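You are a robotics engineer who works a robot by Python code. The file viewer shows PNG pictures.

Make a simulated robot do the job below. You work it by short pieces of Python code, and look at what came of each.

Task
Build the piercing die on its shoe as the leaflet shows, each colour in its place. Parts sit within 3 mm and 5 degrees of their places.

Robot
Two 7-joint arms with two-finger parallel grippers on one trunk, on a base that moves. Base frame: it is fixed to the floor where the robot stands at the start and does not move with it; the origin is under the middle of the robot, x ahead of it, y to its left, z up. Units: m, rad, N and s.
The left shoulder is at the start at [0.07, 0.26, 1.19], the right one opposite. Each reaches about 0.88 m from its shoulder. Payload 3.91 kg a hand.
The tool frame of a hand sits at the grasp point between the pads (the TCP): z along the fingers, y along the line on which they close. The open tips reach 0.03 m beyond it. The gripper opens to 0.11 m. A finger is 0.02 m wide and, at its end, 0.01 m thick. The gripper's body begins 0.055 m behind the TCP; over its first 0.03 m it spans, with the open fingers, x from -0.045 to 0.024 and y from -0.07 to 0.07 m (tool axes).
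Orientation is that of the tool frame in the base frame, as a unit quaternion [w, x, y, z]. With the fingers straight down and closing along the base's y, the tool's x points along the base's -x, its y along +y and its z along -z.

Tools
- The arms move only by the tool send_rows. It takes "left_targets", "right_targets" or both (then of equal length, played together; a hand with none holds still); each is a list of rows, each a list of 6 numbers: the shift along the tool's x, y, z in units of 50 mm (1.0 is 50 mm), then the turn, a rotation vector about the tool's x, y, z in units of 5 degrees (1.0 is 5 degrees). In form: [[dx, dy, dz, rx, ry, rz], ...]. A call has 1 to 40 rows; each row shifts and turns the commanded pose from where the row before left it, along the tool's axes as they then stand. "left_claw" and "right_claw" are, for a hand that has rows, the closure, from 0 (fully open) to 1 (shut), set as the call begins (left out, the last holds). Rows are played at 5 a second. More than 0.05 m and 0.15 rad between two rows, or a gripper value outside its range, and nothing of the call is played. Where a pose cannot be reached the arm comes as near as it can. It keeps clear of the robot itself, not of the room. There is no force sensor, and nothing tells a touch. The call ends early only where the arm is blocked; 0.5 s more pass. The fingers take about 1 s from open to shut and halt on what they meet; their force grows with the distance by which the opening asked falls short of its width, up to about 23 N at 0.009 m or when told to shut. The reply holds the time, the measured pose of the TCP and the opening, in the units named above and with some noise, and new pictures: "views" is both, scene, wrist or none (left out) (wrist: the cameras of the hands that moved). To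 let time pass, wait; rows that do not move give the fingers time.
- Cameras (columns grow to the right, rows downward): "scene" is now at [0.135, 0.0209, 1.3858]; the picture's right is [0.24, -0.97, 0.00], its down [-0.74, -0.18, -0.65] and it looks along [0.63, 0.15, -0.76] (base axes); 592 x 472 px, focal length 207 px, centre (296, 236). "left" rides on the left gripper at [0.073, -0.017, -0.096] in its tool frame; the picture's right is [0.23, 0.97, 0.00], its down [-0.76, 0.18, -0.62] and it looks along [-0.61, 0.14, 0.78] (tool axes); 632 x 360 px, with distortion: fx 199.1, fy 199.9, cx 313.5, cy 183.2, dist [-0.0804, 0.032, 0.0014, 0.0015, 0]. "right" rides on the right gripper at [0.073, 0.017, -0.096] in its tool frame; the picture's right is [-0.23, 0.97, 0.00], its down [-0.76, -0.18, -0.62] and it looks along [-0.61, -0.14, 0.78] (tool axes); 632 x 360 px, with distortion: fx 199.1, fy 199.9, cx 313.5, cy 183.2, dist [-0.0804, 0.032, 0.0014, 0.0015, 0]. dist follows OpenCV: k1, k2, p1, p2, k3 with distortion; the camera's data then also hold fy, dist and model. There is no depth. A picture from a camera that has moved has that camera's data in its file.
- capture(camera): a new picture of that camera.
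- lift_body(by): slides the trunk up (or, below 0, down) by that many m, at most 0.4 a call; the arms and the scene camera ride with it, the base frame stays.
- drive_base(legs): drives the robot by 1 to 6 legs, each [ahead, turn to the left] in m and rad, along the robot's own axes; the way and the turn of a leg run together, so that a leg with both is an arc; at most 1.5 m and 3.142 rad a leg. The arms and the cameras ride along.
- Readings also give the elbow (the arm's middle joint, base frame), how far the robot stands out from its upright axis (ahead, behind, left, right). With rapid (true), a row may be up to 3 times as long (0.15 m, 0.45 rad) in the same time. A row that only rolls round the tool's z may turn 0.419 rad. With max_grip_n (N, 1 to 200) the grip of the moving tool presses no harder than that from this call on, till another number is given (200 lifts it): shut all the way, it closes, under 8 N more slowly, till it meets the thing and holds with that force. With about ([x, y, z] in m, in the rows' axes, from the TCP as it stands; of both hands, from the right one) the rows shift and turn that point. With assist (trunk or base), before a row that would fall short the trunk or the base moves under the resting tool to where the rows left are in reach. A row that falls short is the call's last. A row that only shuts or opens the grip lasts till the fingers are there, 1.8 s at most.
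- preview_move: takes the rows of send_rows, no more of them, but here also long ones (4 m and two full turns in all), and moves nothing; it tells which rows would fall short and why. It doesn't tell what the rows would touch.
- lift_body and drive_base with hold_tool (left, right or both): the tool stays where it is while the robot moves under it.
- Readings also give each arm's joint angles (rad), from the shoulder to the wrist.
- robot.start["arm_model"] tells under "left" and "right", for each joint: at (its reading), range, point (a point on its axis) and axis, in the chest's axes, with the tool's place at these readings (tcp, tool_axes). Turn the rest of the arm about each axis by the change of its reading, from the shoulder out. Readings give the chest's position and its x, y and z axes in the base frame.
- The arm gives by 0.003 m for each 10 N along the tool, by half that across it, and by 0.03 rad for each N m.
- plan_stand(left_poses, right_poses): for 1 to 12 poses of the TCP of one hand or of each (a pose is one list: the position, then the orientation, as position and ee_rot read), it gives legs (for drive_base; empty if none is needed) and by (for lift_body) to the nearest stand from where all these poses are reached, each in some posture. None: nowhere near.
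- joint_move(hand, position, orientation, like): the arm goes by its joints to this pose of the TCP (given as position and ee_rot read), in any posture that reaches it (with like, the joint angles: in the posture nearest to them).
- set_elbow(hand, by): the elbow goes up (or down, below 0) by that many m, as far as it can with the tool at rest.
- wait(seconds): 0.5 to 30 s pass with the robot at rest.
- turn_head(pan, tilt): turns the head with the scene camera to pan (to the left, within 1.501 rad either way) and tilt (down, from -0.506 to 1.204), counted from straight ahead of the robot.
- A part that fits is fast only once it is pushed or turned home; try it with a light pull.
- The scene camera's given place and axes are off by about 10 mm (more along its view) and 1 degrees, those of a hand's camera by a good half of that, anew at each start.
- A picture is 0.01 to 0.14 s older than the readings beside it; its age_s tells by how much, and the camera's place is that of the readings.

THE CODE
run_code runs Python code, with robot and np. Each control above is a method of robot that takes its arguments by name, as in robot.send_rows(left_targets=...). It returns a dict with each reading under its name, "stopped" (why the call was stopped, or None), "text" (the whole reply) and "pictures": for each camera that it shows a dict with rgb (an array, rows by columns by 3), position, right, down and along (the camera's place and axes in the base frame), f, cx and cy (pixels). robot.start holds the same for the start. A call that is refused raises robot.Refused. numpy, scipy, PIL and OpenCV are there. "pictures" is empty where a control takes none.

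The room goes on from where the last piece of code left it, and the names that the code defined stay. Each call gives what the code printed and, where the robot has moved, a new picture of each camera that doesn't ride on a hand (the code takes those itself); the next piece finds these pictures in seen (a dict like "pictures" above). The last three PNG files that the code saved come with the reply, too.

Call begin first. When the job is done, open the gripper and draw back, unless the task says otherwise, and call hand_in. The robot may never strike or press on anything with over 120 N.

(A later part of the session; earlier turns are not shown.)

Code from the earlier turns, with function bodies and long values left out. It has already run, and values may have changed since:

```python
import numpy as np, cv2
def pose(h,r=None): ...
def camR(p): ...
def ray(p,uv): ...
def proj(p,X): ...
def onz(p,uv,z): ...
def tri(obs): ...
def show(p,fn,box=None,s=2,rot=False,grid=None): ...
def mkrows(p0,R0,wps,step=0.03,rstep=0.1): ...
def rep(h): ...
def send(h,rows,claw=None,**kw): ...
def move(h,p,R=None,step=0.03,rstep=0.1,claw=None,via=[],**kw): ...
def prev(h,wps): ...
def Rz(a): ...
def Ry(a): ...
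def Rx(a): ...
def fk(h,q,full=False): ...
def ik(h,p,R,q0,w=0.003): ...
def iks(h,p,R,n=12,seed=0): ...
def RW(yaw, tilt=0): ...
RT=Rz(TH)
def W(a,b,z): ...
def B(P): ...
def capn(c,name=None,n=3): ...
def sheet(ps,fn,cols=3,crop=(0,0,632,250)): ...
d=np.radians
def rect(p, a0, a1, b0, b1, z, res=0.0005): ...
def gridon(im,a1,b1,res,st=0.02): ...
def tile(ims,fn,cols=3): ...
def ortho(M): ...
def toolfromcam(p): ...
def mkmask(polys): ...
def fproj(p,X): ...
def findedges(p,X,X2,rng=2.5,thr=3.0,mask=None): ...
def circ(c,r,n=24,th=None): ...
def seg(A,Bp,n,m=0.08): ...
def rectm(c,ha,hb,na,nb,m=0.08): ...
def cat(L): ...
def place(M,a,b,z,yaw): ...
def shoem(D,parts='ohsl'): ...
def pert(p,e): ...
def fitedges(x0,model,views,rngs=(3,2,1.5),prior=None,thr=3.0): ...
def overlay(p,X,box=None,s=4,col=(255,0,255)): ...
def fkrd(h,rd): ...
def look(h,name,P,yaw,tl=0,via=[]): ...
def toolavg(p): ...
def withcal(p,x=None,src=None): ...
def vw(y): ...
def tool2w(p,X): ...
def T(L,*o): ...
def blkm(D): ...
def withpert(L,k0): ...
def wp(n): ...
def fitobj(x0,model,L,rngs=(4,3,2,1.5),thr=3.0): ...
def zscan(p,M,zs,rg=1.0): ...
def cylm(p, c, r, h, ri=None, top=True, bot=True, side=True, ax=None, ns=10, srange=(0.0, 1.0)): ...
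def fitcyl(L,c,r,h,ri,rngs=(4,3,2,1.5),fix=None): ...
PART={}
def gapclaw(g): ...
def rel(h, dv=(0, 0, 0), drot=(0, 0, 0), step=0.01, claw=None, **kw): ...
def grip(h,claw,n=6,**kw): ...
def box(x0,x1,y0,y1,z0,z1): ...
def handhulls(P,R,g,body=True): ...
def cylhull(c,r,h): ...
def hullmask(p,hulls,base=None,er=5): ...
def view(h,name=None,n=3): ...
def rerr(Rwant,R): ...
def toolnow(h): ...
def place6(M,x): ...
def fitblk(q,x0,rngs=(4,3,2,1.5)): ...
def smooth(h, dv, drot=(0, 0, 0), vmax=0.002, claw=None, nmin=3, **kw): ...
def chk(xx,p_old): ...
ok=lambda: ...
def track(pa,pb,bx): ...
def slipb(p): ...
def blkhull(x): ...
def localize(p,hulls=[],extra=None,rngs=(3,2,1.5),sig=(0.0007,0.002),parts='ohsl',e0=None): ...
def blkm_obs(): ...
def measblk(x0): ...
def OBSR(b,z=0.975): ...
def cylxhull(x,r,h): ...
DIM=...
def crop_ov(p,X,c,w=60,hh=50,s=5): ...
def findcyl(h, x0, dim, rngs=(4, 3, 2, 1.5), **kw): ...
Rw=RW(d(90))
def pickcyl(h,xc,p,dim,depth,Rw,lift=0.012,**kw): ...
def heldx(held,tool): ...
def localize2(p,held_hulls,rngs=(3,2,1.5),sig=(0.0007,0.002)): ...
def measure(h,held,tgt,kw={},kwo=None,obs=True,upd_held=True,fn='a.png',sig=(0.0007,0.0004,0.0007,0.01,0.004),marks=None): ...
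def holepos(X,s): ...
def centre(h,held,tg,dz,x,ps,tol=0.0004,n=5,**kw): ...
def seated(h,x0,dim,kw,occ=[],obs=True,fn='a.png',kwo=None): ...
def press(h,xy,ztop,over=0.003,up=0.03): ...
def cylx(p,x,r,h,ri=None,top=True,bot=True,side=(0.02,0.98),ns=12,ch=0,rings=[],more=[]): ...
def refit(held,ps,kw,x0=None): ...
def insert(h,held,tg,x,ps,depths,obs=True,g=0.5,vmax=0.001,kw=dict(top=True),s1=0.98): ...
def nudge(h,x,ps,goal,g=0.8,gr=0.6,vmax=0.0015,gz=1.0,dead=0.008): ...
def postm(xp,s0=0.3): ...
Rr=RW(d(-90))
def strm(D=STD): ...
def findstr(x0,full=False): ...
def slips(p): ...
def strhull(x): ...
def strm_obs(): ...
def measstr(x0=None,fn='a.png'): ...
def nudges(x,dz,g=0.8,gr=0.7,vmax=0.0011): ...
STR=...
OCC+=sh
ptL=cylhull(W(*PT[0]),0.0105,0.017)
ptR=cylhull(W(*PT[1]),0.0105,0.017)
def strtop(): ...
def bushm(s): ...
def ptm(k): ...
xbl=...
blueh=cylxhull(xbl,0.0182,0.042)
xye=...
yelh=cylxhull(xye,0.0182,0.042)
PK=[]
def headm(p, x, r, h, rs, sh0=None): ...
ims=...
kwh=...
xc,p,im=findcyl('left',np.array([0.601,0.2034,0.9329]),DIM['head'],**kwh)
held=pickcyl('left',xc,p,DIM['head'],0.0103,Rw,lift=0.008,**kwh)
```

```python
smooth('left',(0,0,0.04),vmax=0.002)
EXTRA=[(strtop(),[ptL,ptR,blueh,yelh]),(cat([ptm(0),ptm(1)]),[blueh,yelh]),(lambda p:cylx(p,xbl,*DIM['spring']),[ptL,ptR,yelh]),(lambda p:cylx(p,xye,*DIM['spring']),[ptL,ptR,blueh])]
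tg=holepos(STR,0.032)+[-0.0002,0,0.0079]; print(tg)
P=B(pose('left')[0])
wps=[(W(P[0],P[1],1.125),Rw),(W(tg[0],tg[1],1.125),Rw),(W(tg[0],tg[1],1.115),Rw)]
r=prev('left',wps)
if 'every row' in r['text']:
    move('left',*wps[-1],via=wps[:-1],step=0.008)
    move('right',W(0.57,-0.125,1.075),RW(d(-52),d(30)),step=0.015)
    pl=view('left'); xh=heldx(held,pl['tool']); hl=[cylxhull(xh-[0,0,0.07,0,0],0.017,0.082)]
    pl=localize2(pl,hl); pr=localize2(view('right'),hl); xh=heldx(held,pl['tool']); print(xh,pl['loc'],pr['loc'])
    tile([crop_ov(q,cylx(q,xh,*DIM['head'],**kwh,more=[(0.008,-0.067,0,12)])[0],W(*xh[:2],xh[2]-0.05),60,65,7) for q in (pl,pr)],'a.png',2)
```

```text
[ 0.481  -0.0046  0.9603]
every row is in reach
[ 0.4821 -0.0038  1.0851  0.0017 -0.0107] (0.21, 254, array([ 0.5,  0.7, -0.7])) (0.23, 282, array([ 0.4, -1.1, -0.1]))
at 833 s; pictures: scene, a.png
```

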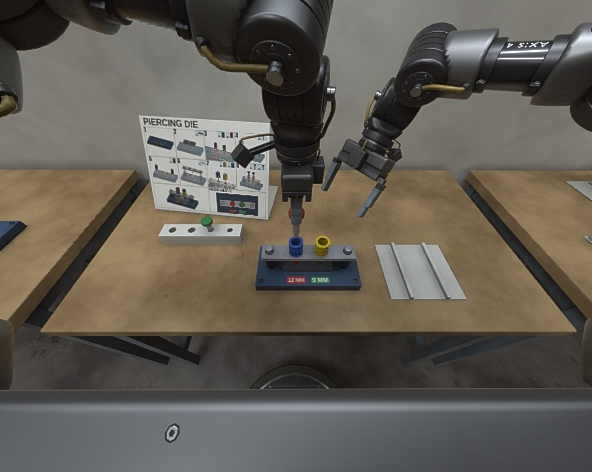

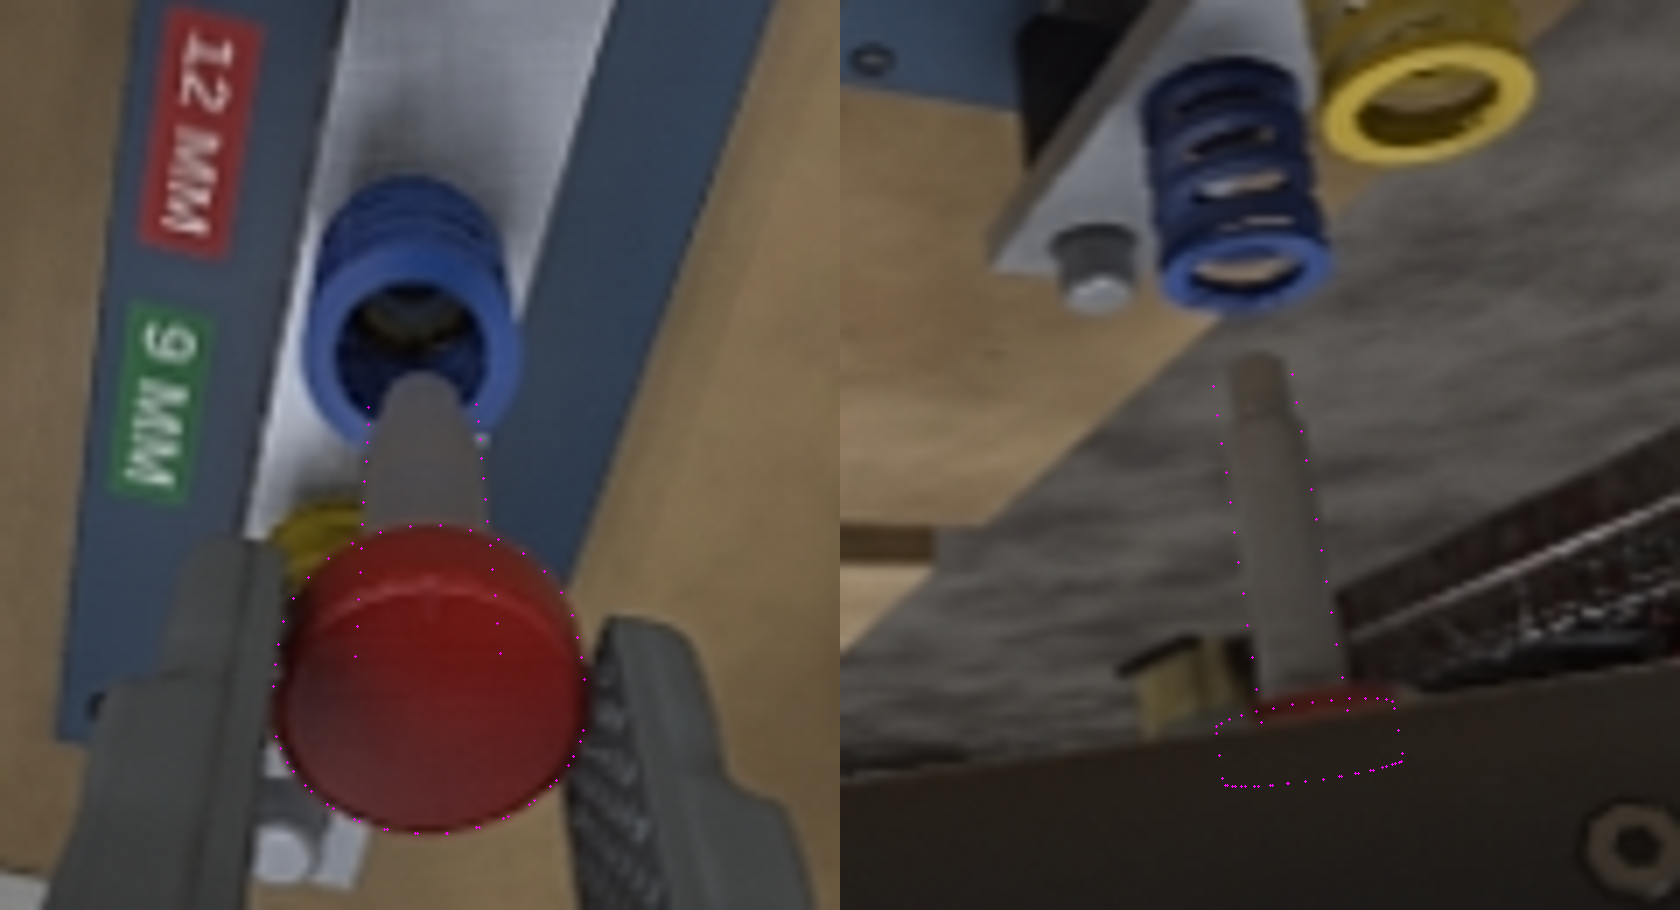

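```python
LP=0.070
def pkw(rt,own,zvis=0.0):
    # zvis: height along the punch below which it is hidden in the spring
    rings=[(LP+0.001,0.0165,-1.1,1.1),(LP+0.011,0.0165,np.pi*0.62,np.pi*1.38)]
    if not own: rings=[(LP+0.001,0.0165,-0.9,0.9)] if zvis>0.02 else []
    more=[]
    if zvis<=0: rings=rings+[(0,rt,-1,1)]; more=[(rt,0.001,0.005 if own else 0.010,4)]
    s0=max(0.016,zvis+0.002)/LP; s1=0.55 if own else (0.93 if zvis<=0 else 0.85)
    return dict(top=False,bot=False,side=(s0,s1) if s1>s0+0.08 else None,ns=10 if own else 20,rings=rings,more=more)
def topunch(held):
    h2=dict(held); h2['c']=held['c']-held['u']*(LP+0.001); h2['dim']=(0.0079,LP,None); h2['rh']=0.0165; h2['hh']=LP+0.012; return h2
def relearn(held,x,ps):
    P,R=ps[0]['tool']; u=RT@np.array([x[3],x[4],1]); held.update(c=R.T@(W(*x[:3])-P),u=R.T@u/np.linalg.norm(u)); print('held',held['c'],held['u'])
hp=topunch(held); K0=dict(kw=pkw(0.006,True),kwo=pkw(0.006,False))
x,x0,ps=measure('left',hp,tg,sig=(0.002,0.001,0.002,0.02,0.01),fn='b.png',**K0); relearn(hp,x,ps)
nudge('left',x,ps,tg+[0,0,0.040],g=0.9,gr=0.9,dead=0.004)
x,x0,ps=measure('left',hp,tg,sig=(0.001,0.001,0.001,0.01,0.005),**K0)
```

```text
loc [(0.2, 254, array([ 0.1,  0.7, -0.5])), (0.23, 280, array([ 0.3, -1.1, -0. ]))]
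  part off mm [ 0.62  0.18 54.44] slope [-0.9 10. ] | by grip [ 0.58  1.52 53.93] [  1.9 -10.7] rms 0.25 115 gap 0.0332
held [-0.0008 -0.0002  0.1001] [ 0.0155  0.001  -0.9999]
loc [(0.19, 237, array([-1. ,  0.5, -0.1])), (0.22, 259, array([ 0.3, -1.1,  0. ]))]
  part off mm [ 0.13 -0.45 38.65] slope [-0.7  1.5] | by grip [-0.06  0.05 39.67] [0.8 2.2] rms 0.29 121 gap 0.0332
at 838 s; pictures: scene, b.png, a.png
```

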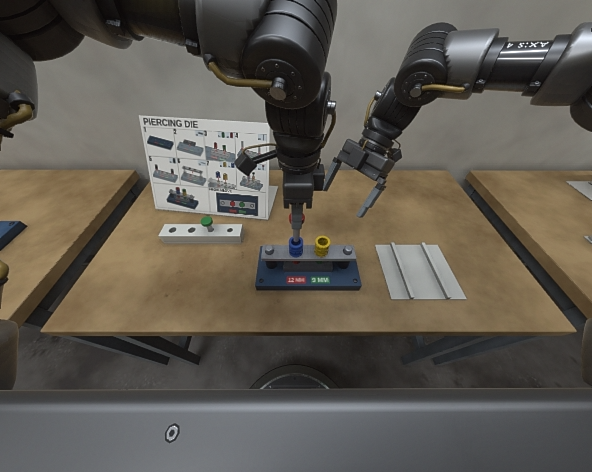

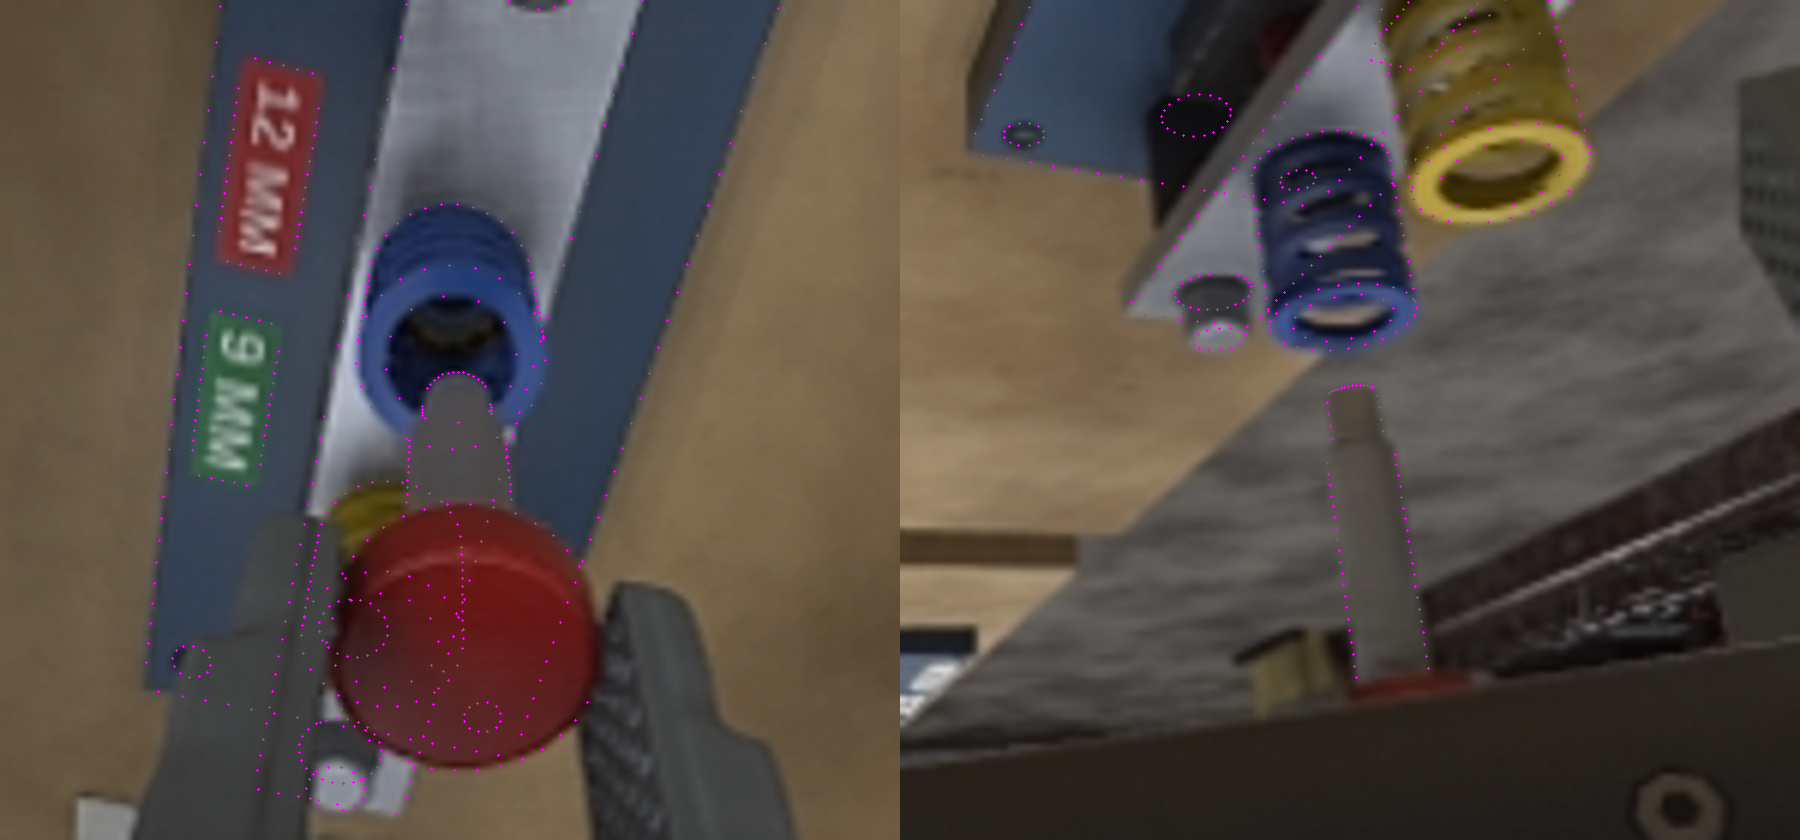

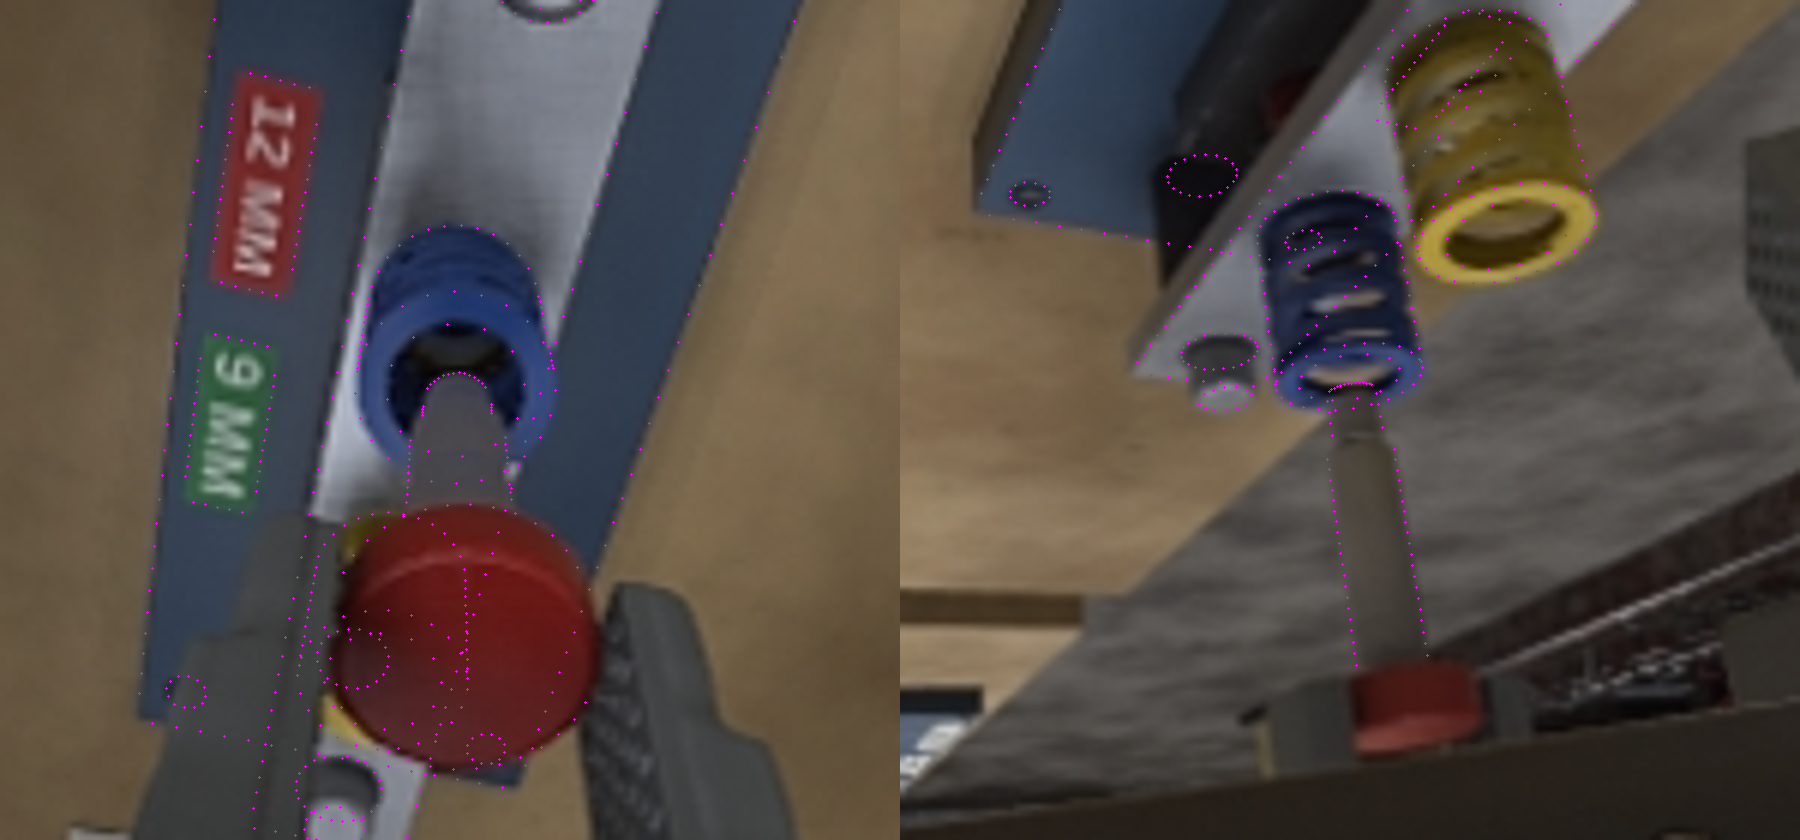

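```python
def punch_in(h,hp,tg,x,ps,rt,depths,spring):
    hp['occ']=[]
    for dz in depths:
        for it in range(3):
            nudge(h,x,ps,tg+[0,0,dz],g=0.65,gr=0.4,vmax=0.0012 if dz>0 else 0.0008)
            zv=0.0342-dz
            x,x0,ps=measure(h,hp,tg,kw=pkw(rt,True,zv),kwo=pkw(rt,False,zv),sig=(0.0006,0.0004,0.002,0.006,0.003))
            if dz<-0.009 or np.hypot(*(x[:2]-tg[:2]))<(0.0012 if dz>0.005 else 0.0006): break
        if abs(x[2]-x0[2])>0.002 or x0[2]-tg[2]-dz>0.003 or abs(x[4]-x0[4])>0.02: print('CHECK: resists or slid'); return x,ps,False
    return x,ps,True
P,R=ps[0]['tool']; hp['c']=(hp['c']+R.T@(W(*x[:3])-P))/2
x,ps,okk=punch_in('left',hp,tg,x,ps,0.006,[0.018,0.003,-0.007],blueh)
```

```text
loc [(0.2, 237, array([ 0.2,  0.2, -0.1])), (0.23, 244, array([ 0.3, -1.1,  0. ]))]
  part off mm [-0.42 -0.08 18.67] slope [-1.  -0.3] | by grip [-0.41  0.04 19.16] [-0.5  1.5] rms 0.24 80 gap 0.0332
loc [(0.2, 230, array([ 0.4,  0.6, -0.1])), (0.22, 234, array([ 0.3, -1.1,  0. ]))]
  part off mm [-0.27 -1.16  1.95] slope [ 0.3 -2.7] | by grip [-0.42 -0.69  3.53] [-0.2  1.9] rms 0.23 69 gap 0.0332
loc [(0.19, 234, array([-0.4,  0.6, -0.8])), (0.22, 235, array([ 0.3, -1.1,  0. ]))]
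  part off mm [ 0.25 -0.38  2.6 ] slope [-0.3 -3.5] | by grip [-0.06 -0.12  3.95] [-0.7  1.4] rms 0.24 68 gap 0.0332
loc [(0.2, 218, array([ 0. ,  0.2, -0. ])), (0.22, 219, array([ 0.3, -1.1,  0. ]))]
  part off mm [-0.29 -0.05 -6.05] slope [ 0.4 -2.6] | by grip [-0.51  0.32 -4.63] [-0.2  1.9] rms 0.24 69 gap 0.0332
at 855 s; pictures: scene, a.png
```

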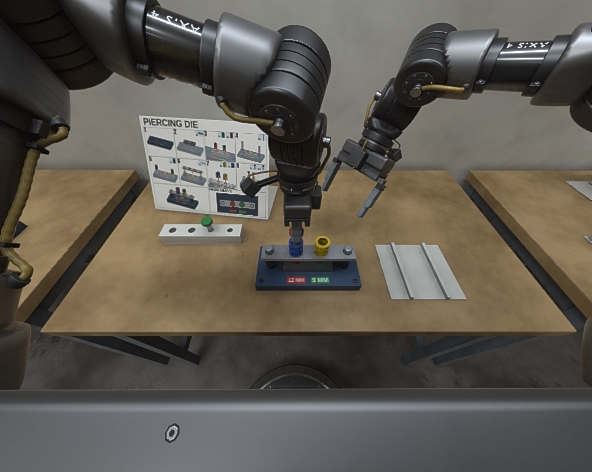

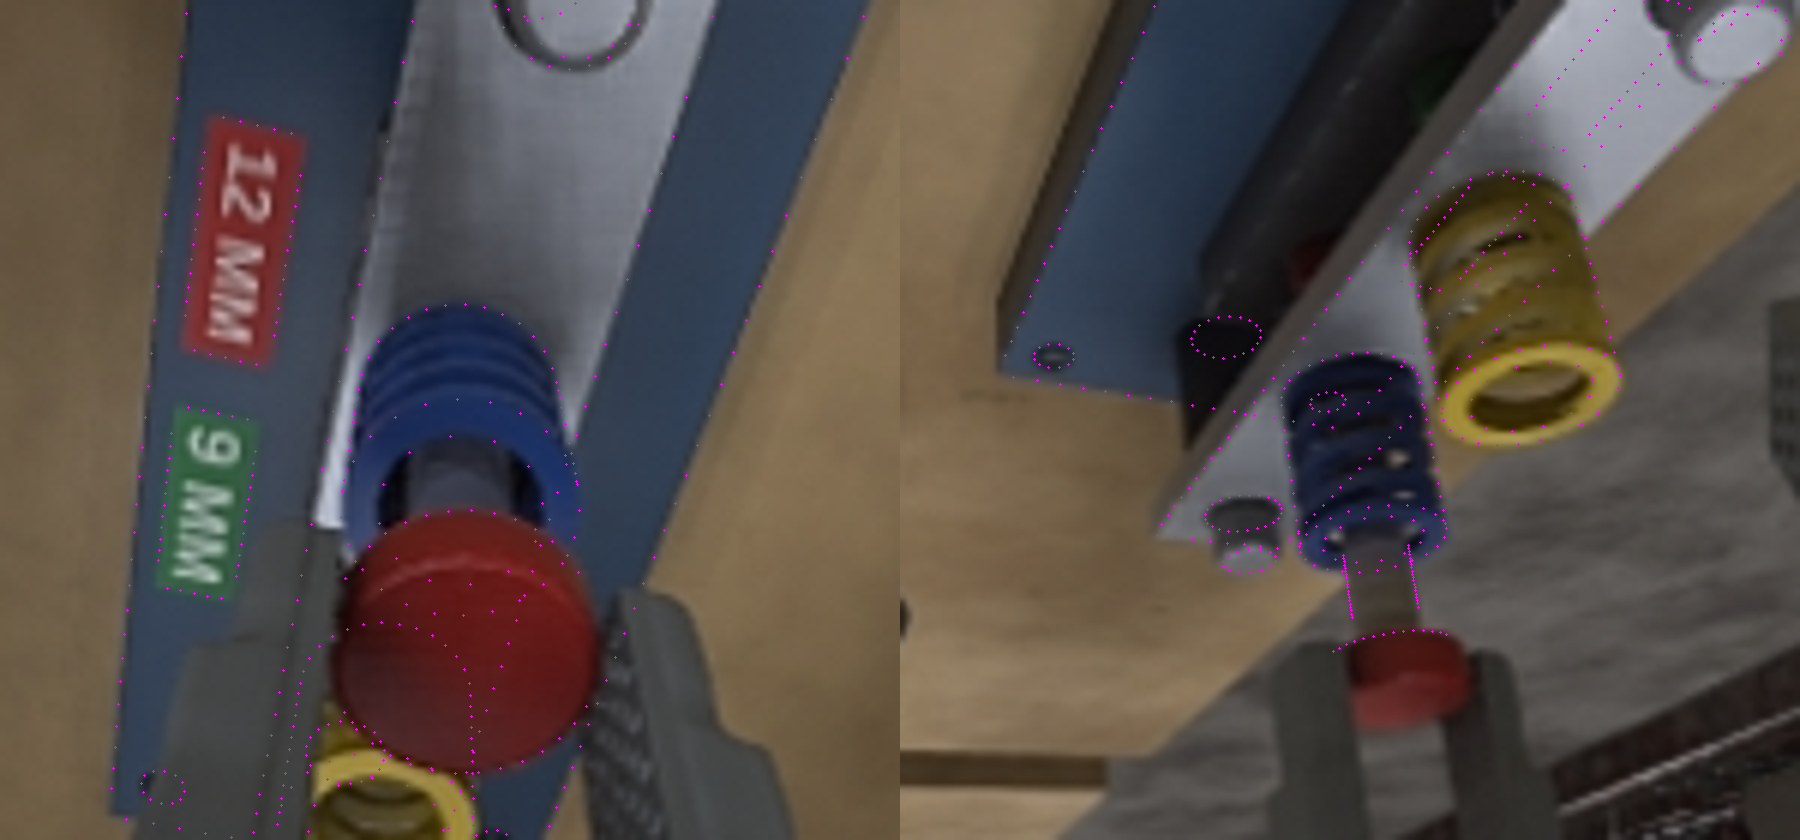

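```python
hp['c']=hp['c']+[0,0,0.001]
x,ps,okk=punch_in('left',hp,tg,x,ps,0.006,[-0.013,-0.019,-0.027,-0.0335],blueh)
```

```text
loc [(0.2, 225, array([ 0.6, -0.3,  0.2])), (0.22, 220, array([ 0.3, -1.1,  0. ]))]
  part off mm [  0.18  -0.47 -13.14] slope [ 1.2 -1.4] | by grip [  0.    -0.02 -12.63] [0.5 2.1] rms 0.22 68 gap 0.0332
loc [(0.2, 220, array([-0.5,  0.3,  1. ])), (0.22, 215, array([ 0.3, -1.2, -0. ]))]
  part off mm [  0.11   0.31 -18.79] slope [0.7 2.6] | by grip [  0.01   0.55 -18.4 ] [0.3 4.4] rms 0.26 30 gap 0.0332
loc [(0.21, 219, array([ 0.2,  0.5, -0.2])), (0.22, 205, array([ 0.3, -1.2,  0.1]))]
  part off mm [ -0.06   0.5  -26.5 ] slope [-0.1  0.2] | by grip [ -0.21   0.71 -26.19] [-0.7  1.8] rms 0.34 29 gap 0.0332
loc [(0.22, 218, array([ 0.7, -0.4,  0.8])), (0.22, 199, array([ 0.3, -1.2,  0. ]))]
  part off mm [  0.3   -0.05 -34.4 ] slope [-0.6 -1.6] | by grip [  0.14   0.38 -33.29] [-1.3  1.9] rms 0.32 30 gap 0.0332
at 870 s; pictures: scene, a.png
```

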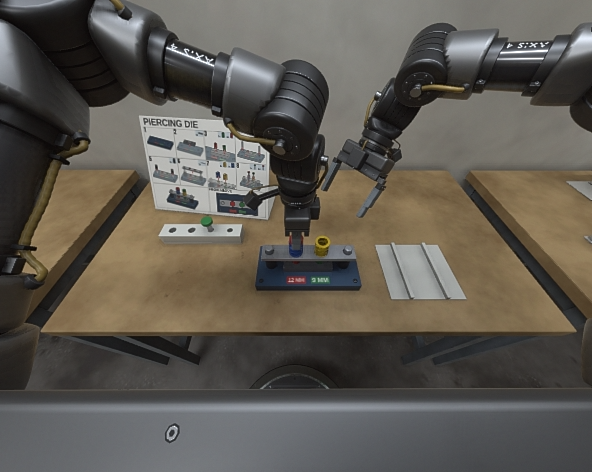

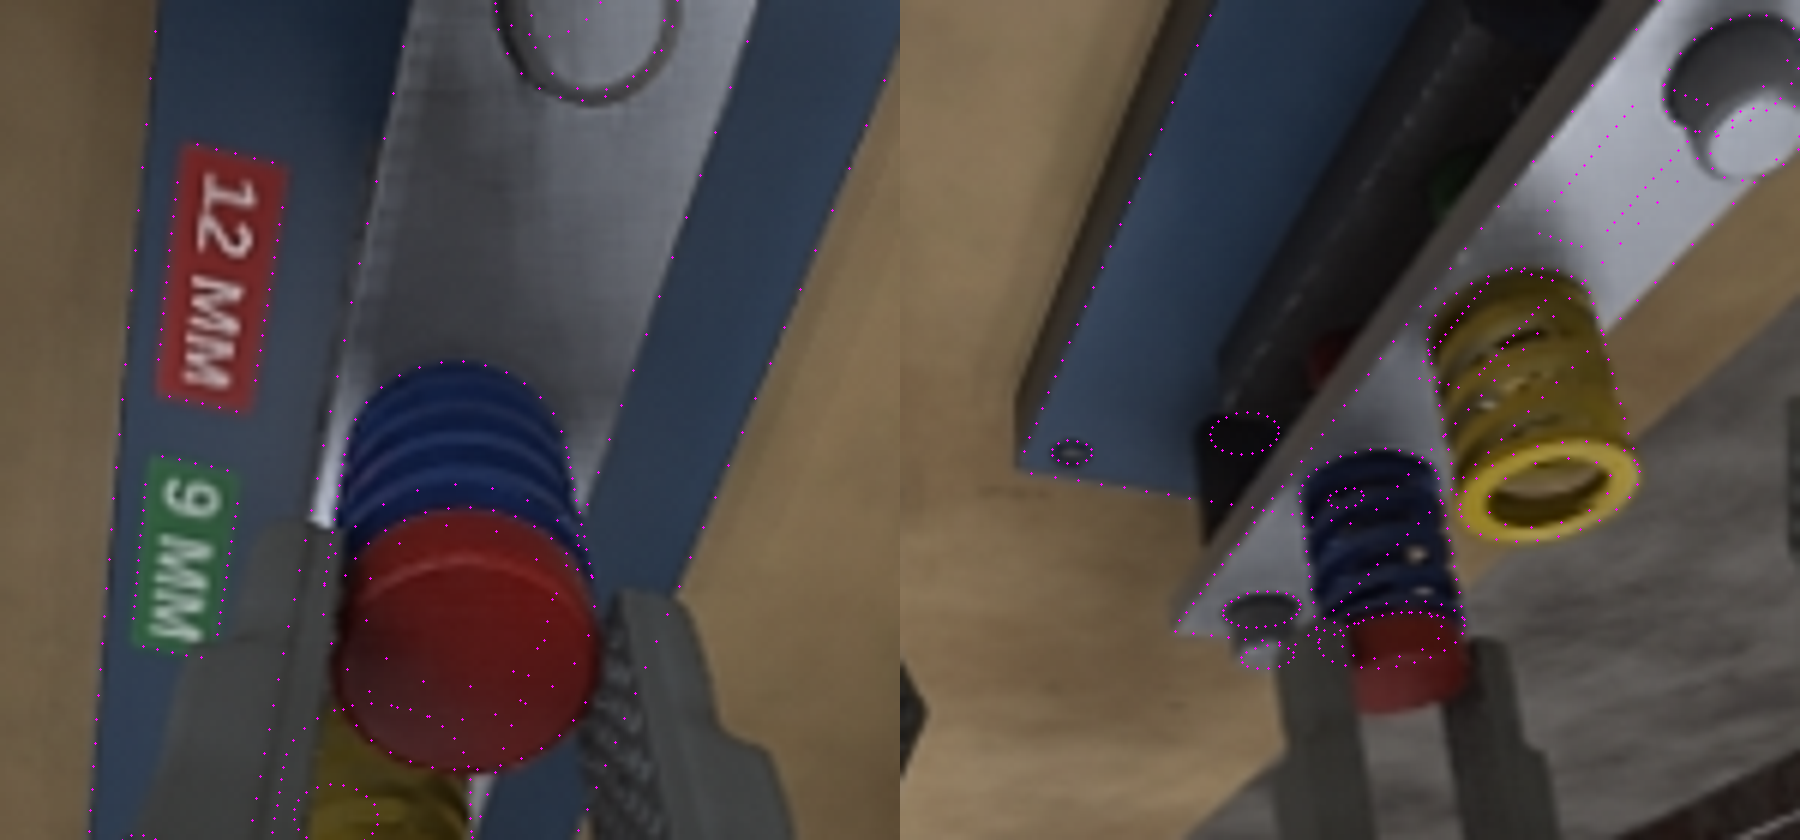

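```python
grip('left',gapclaw(0.06),5)
rel('left',(0,0,0.035),step=0.008)
xhr,ps=seated('left',np.r_[tg[:2],0.9955,0,0],DIM['head'],kwh,fn='b.png')
rel('left',(0,0,0.02),step=0.01)
move('left',W(0.6013,0.263,1.0),Rw,via=[(W(0.50,0.12,1.08),Rw),(W(0.6013,0.263,1.05),Rw)],step=0.025)
xc,p,im=findcyl('left',np.array([0.6013,0.263,0.9329]),DIM['head'],**kwh)
held=pickcyl('left',xc,p,DIM['head'],0.0103,Rw,lift=0.008,**kwh)
```

```text
gap 0.0601
loc [(0.22, 330, array([-0.1,  0.1,  0.2])), (0.23, 251, array([ 0.4, -1.2, -0. ]))]
seated [ 0.4812 -0.0045  0.996   0.0043 -0.0045] off mm [ 0.2  0.2  0.5  4.3 -4.5] 0.3 91
part [0.601 0.262] 0.17 47 tool [0.6017 0.2611 1.0001] diff mm [-0.7392  0.9303]
part [0.6014 0.2627] 0.21 47 tool [0.6012 0.2624 0.9801] diff mm [0.1974 0.2241]
part [0.6014 0.2623] 0.24 48 tool [0.6014 0.2627 0.963 ] diff mm [-0.0148 -0.3833]
tilt [0.0011 0.0002 0.0033]
gap 0.0394
gap 0.0334
part [0.6021 0.2648] 0.23 29 tool [0.6022 0.2643 0.9613] diff mm [-0.1342  0.5163]
gap 0.0334 held [ 0.0005 -0.0001  0.0284] [ 0.001   0.0002 -1.    ]
at 888 s; pictures: scene, b.png, a.png
```

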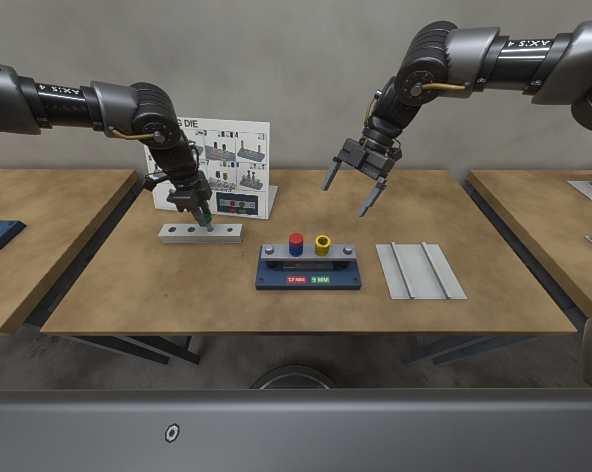

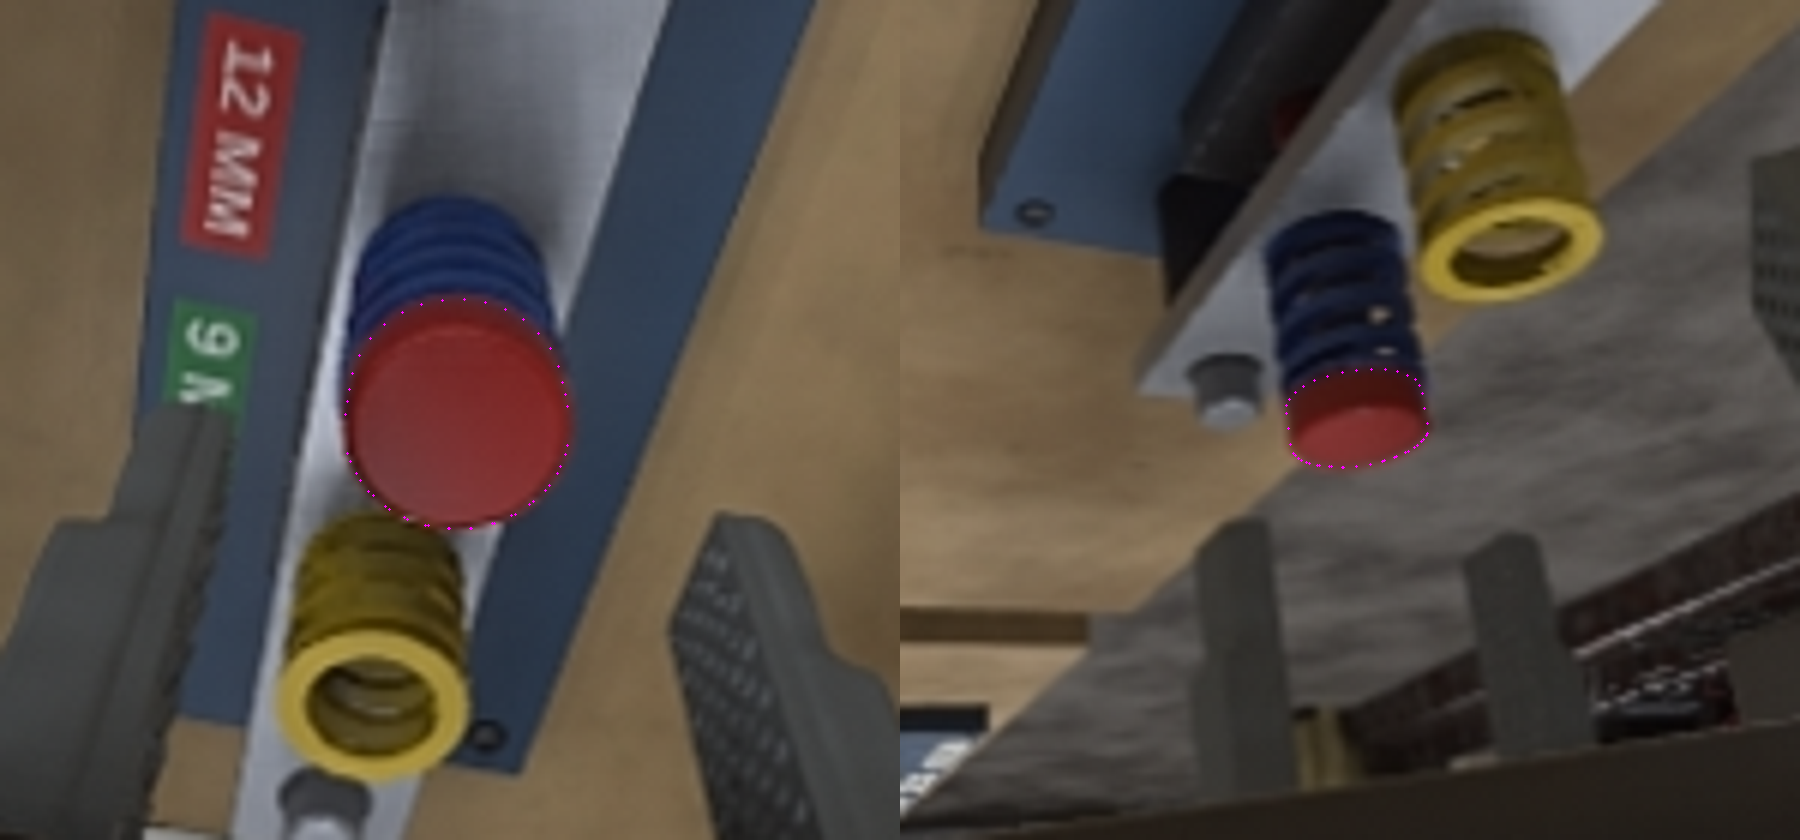

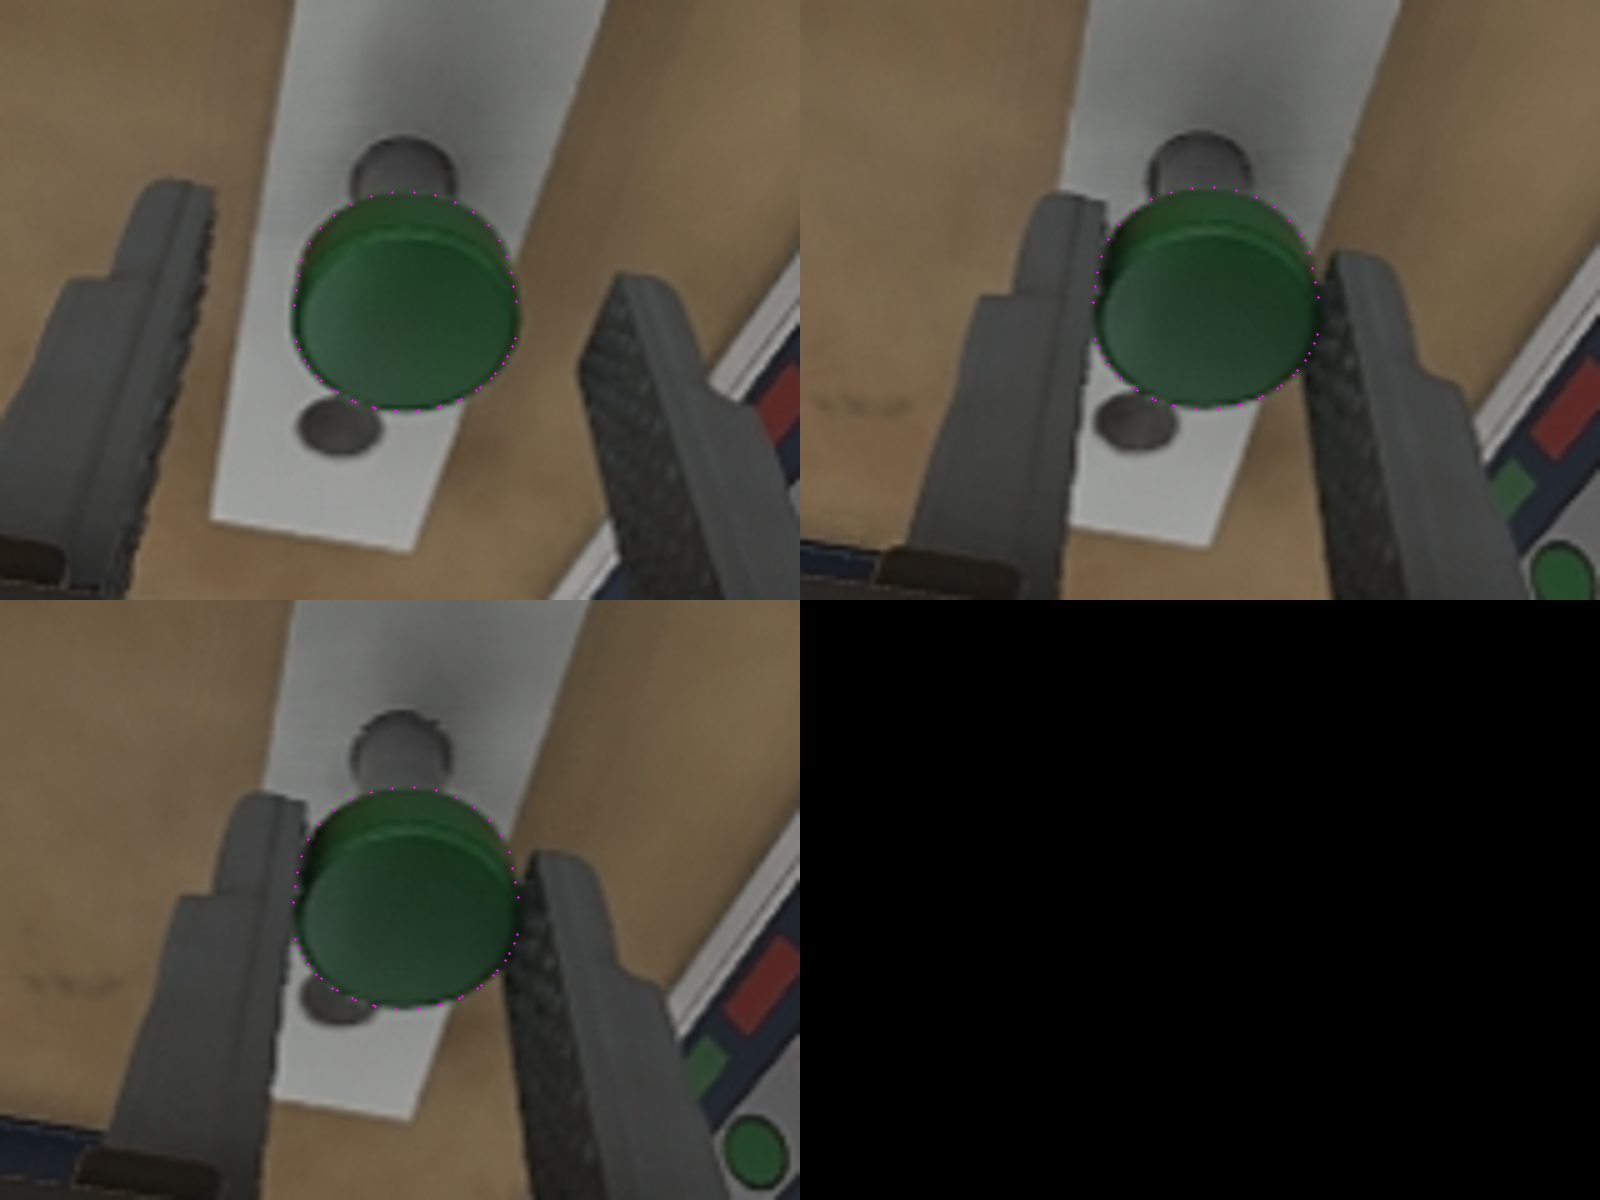

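```python
for h in ['left','right']:
    P,R=pose(h); print(h,B(P).round(4))
print(held)
print(len(OCC),len(EXTRA), xhr, xye, STR)
```

```text
left [0.6026 0.2642 0.9706]
right [ 0.5704 -0.1242  1.0752]
{'c': array([ 0.0005, -0.0001,  0.0284]), 'u': array([ 0.001 ,  0.0002, -1.    ]), 'dim': (0.0165, 0.01, None), 'p': {'position': array([0.4829, 0.4742, 1.0612]), 'right': array([0.894 , 0.448 , 0.0015]), 'down': array([ 0.346 , -0.6925,  0.633 ]), 'along': array([ 0.2847, -0.5654, -0.7741]), 'f': 199.1, 'cx': 313.5, 'cy': 183.2, 'fy': 199.9, 'dist': array([-0.0804,  0.032 ,  0.0014,  0.0015,  0.    ]), 'model': 'radial', 'age_s': 0.09, 'rgb': array([[[123, 104,  77],
        [123, 103,  77],
        [122, 102,  76],
        ...,
        [ 86,  86,  87],
        [ 75,  76,  76],
        [ 59,  59,  59]],

       [[123, 103,  77],
        [123, 103,  77],
        [123, 103,  77],
        ...,
        [ 69,  70,  70],
        [ 51,  51,  51],
        [ 43,  43,  42]],

       [[124, 104,  77],
        [123, 103,  76],
        [123, 103,  75],
        ...,
        [ 45,  45,  45],
        [ 43,  42,  40],
        [ 62,  60,  56]],

       ...,

       [[ 46,  42,  38],
        [ 46,  42,  38],
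        [ 43,  39,  37],
        ...,
        [ 94, 104, 113],
        [ 94, 104, 112],
        [ 95, 104, 112]],

       [[ 47,  42,  39],
        [ 44,  41,  38],
        [ 41,  39,  37],
        ...,
        [ 95, 105, 113],
        [ 94, 104, 112],
        [ 94, 104, 112]],

       [[ 44,  41,  38],
        [ 41,  38,  37],
        [ 37,  36,  35],
        ...,
        [ 92, 101, 109],
        [ 93, 102, 111],
        [ 94, 104, 112]]], shape=(360, 632, 3), dtype=uint8), 'cam': 'left', 'tcp': (array([0.5227, 0.3999, 0.9611]), array([[-0.2359,  0.9718,  0.    ],
       [ 0.9718,  0.2359,  0.    ],
       [ 0.    ,  0.    , -1.    ]])), 'rd': {'stopped': None, 'time': 885.5, 'left_position': [0.5227, 0.3999, 0.9611], 'left_ee_rot': [0.0, 0.618, 0.786, 0.0], 'left_finger_gap': 0.0334, 'left_joint angles': [1.998, 0.503, -2.19, 1.7, -1.126, 0.319, 1.15], 'left_elbow': [0.3274, 0.5143, 1.308], 'right_position': [0.5835, 0.0148, 1.0752], 'right_ee_rot': [-0.084, 0.912, -0.319, -0.245], 'right_finger_gap': 0.1099, 'right_joint angles': [2.04, 0.424, -1.979, 1.562, -1.037, 0.883, 0.646], 'right_elbow': [0.5225, -0.2724, 1.3369], 'trunk travel left (down, up)': [-0.696, 0.244], 'robot x, y, heading': [0.0466, 0.0124, 0.243], 'stands out': [0.637, 0.284, 0.501, 0.469], 'chest position': [0.0495, 0.0132, 1.1837], 'chest axes': [[0.9712, 0.2383, -0.0002], [-0.2383, 0.9712, 0.0], [0.0002, 0.0001, 1.0]], 'head pan, tilt': [0.002, 0.901]}, 'tool0': (array([0.5221, 0.3999, 0.9613]), array([[-0.2349,  0.972 , -0.0001],
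       [ 0.972 ,  0.2349,  0.001 ],
       [ 0.001 ,  0.0002, -1.    ]])), 'tool': (array([0.5221, 0.3999, 0.9613]), array([[-0.2349,  0.972 , -0.0001],
       [ 0.972 ,  0.2349,  0.001 ],
       [ 0.001 ,  0.0002, -1.    ]])), 'mask': array([[0, 0, 0, ..., 0, 0, 0],
       [0, 0, 0, ..., 0, 0, 0],
       [0, 0, 0, ..., 0, 0, 0],
       ...,
       [0, 0, 0, ..., 0, 0, 0],
       [0, 0, 0, ..., 0, 0, 0],
       [0, 0, 0, ..., 0, 0, 0]], shape=(360, 632), dtype=uint8), 'mask0': array([[0, 0, 0, ..., 0, 0, 0],
       [0, 0, 0, ..., 0, 0, 0],
       [0, 0, 0, ..., 0, 0, 0],
       ...,
       [0, 0, 0, ..., 0, 0, 0],
       [0, 0, 0, ..., 0, 0, 0],
       [0, 0, 0, ..., 0, 0, 0]], shape=(360, 632), dtype=uint8)}}
11 4 [ 0.4812 -0.0045  0.996   0.0043 -0.0045] [ 0.4809 -0.0693  0.9528 -0.003  -0.0045] [ 0.481  -0.0366  0.9524 -0.005   0.      0.    ]
at 888 s; pictures: none, as the robot has not moved
```

```python
r=prev('right',[(W(0.57,-0.19,1.075),RW(d(-52),d(30)))]); print('every row' in r['text'])
move('right',W(0.57,-0.19,1.075),RW(d(-52),d(30)),step=0.01)
smooth('left',(0,0,0.04),vmax=0.002)
rt=0.0045; tg=holepos(STR,-0.032)+[-0.0002,0,0.0079]; print(tg)
P=B(pose('left')[0]); wps=[(W(P[0],P[1],1.13),Rw),(W(tg[0],tg[1],1.13),Rw),(W(tg[0],tg[1],1.115),Rw)]
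r=prev('left',wps); print('every row' in r['text'], r['text'][:400])
show(view('left'),'a.png'); show(view('right'),'b.png')
```

```text
every row is in reach
True
[ 0.4807 -0.0686  0.9603]
every row is in reach
True every row is in reach
at 895 s; pictures: scene, a.png, b.png
```

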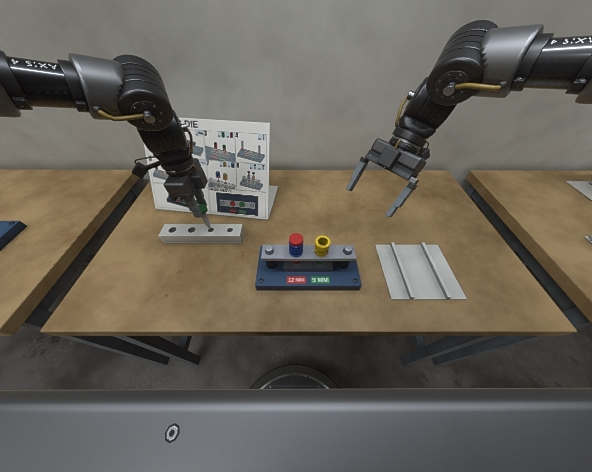

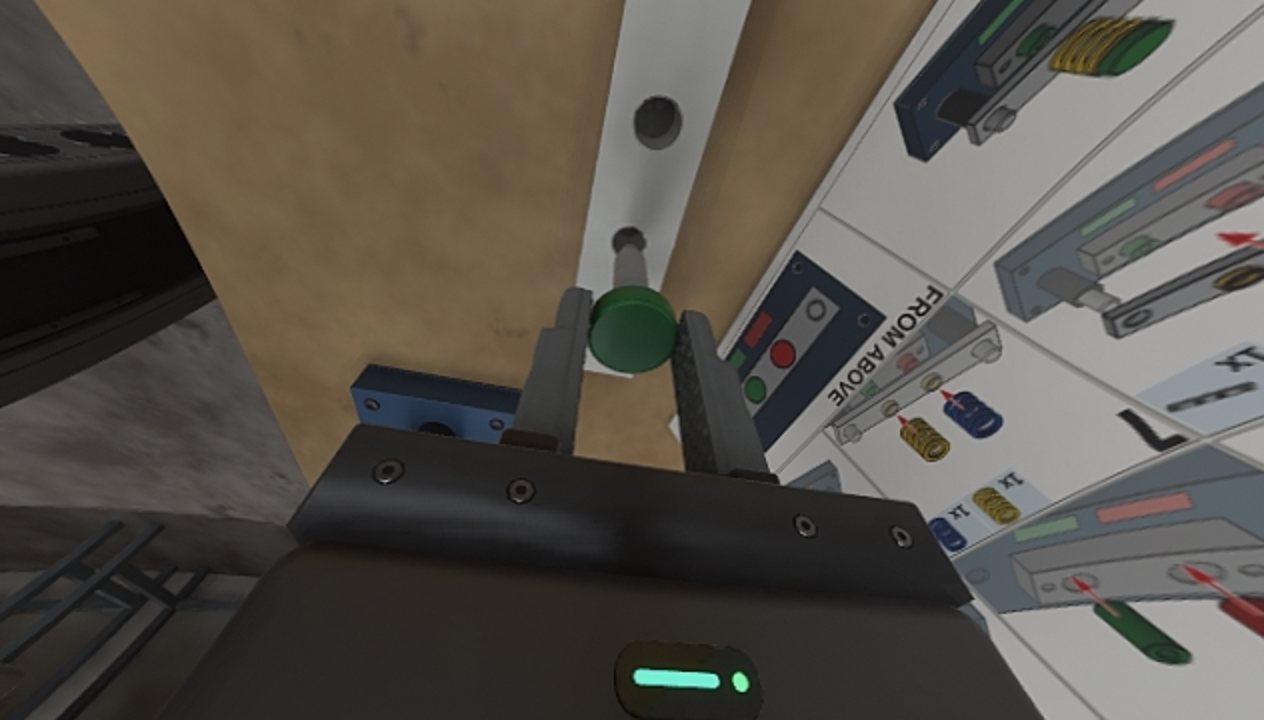

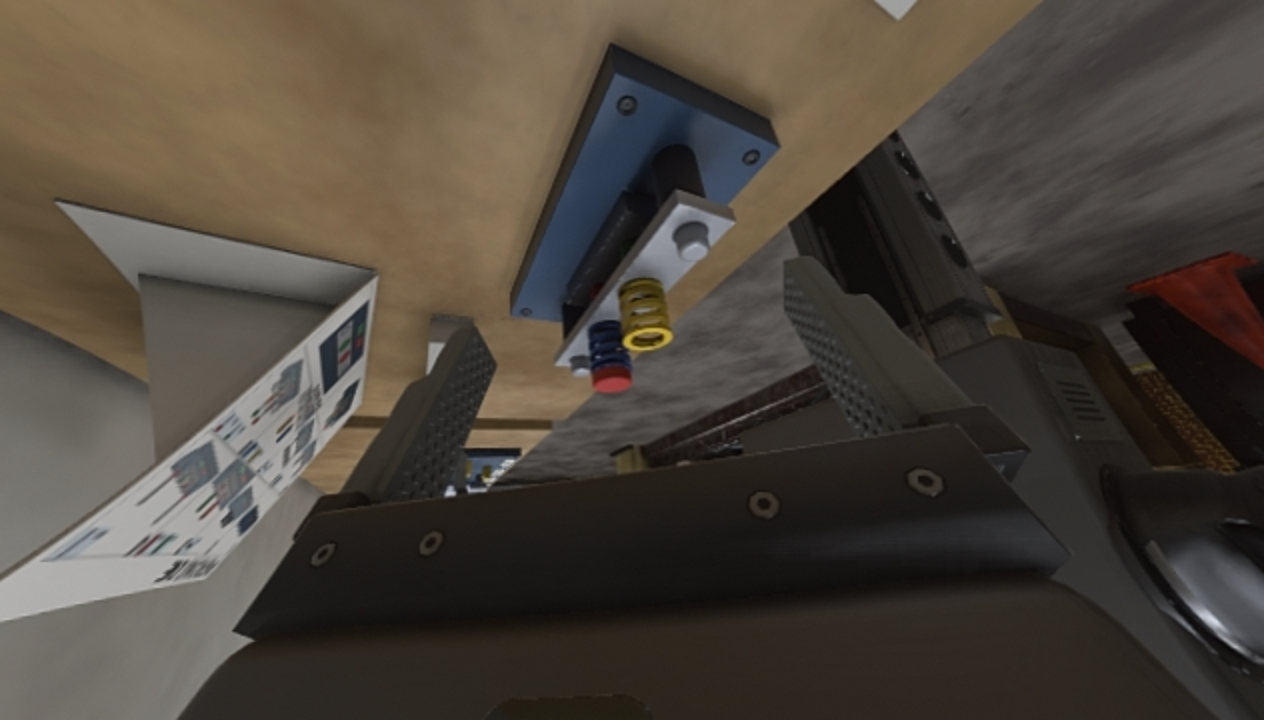

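```python
move('left',*wps[-1],via=wps[:-1],step=0.008)
print(OCC[-1].shape if hasattr(OCC[-1],'shape') else type(OCC[-1]), type(EXTRA[-1]))
hp=topunch(held); K0=dict(kw=pkw(rt,True),kwo=pkw(rt,False))
x,x0,ps=measure('left',hp,tg,sig=(0.002,0.001,0.002,0.02,0.01),fn='b.png',**K0)
```

```text
(32, 3) <class 'tuple'>
loc [(0.22, 279, array([0.1, 0. , 0.1])), (0.23, 263, array([-0.1, -0.7, -0.1]))]
  part off mm [-0.77 -0.51 56.9 ] slope [3.4 5. ] | by grip [-0.26 -0.11 56.5 ] [ 0.6 -1.3] rms 0.3 108 gap 0.0334
at 910 s; pictures: scene, b.png
```

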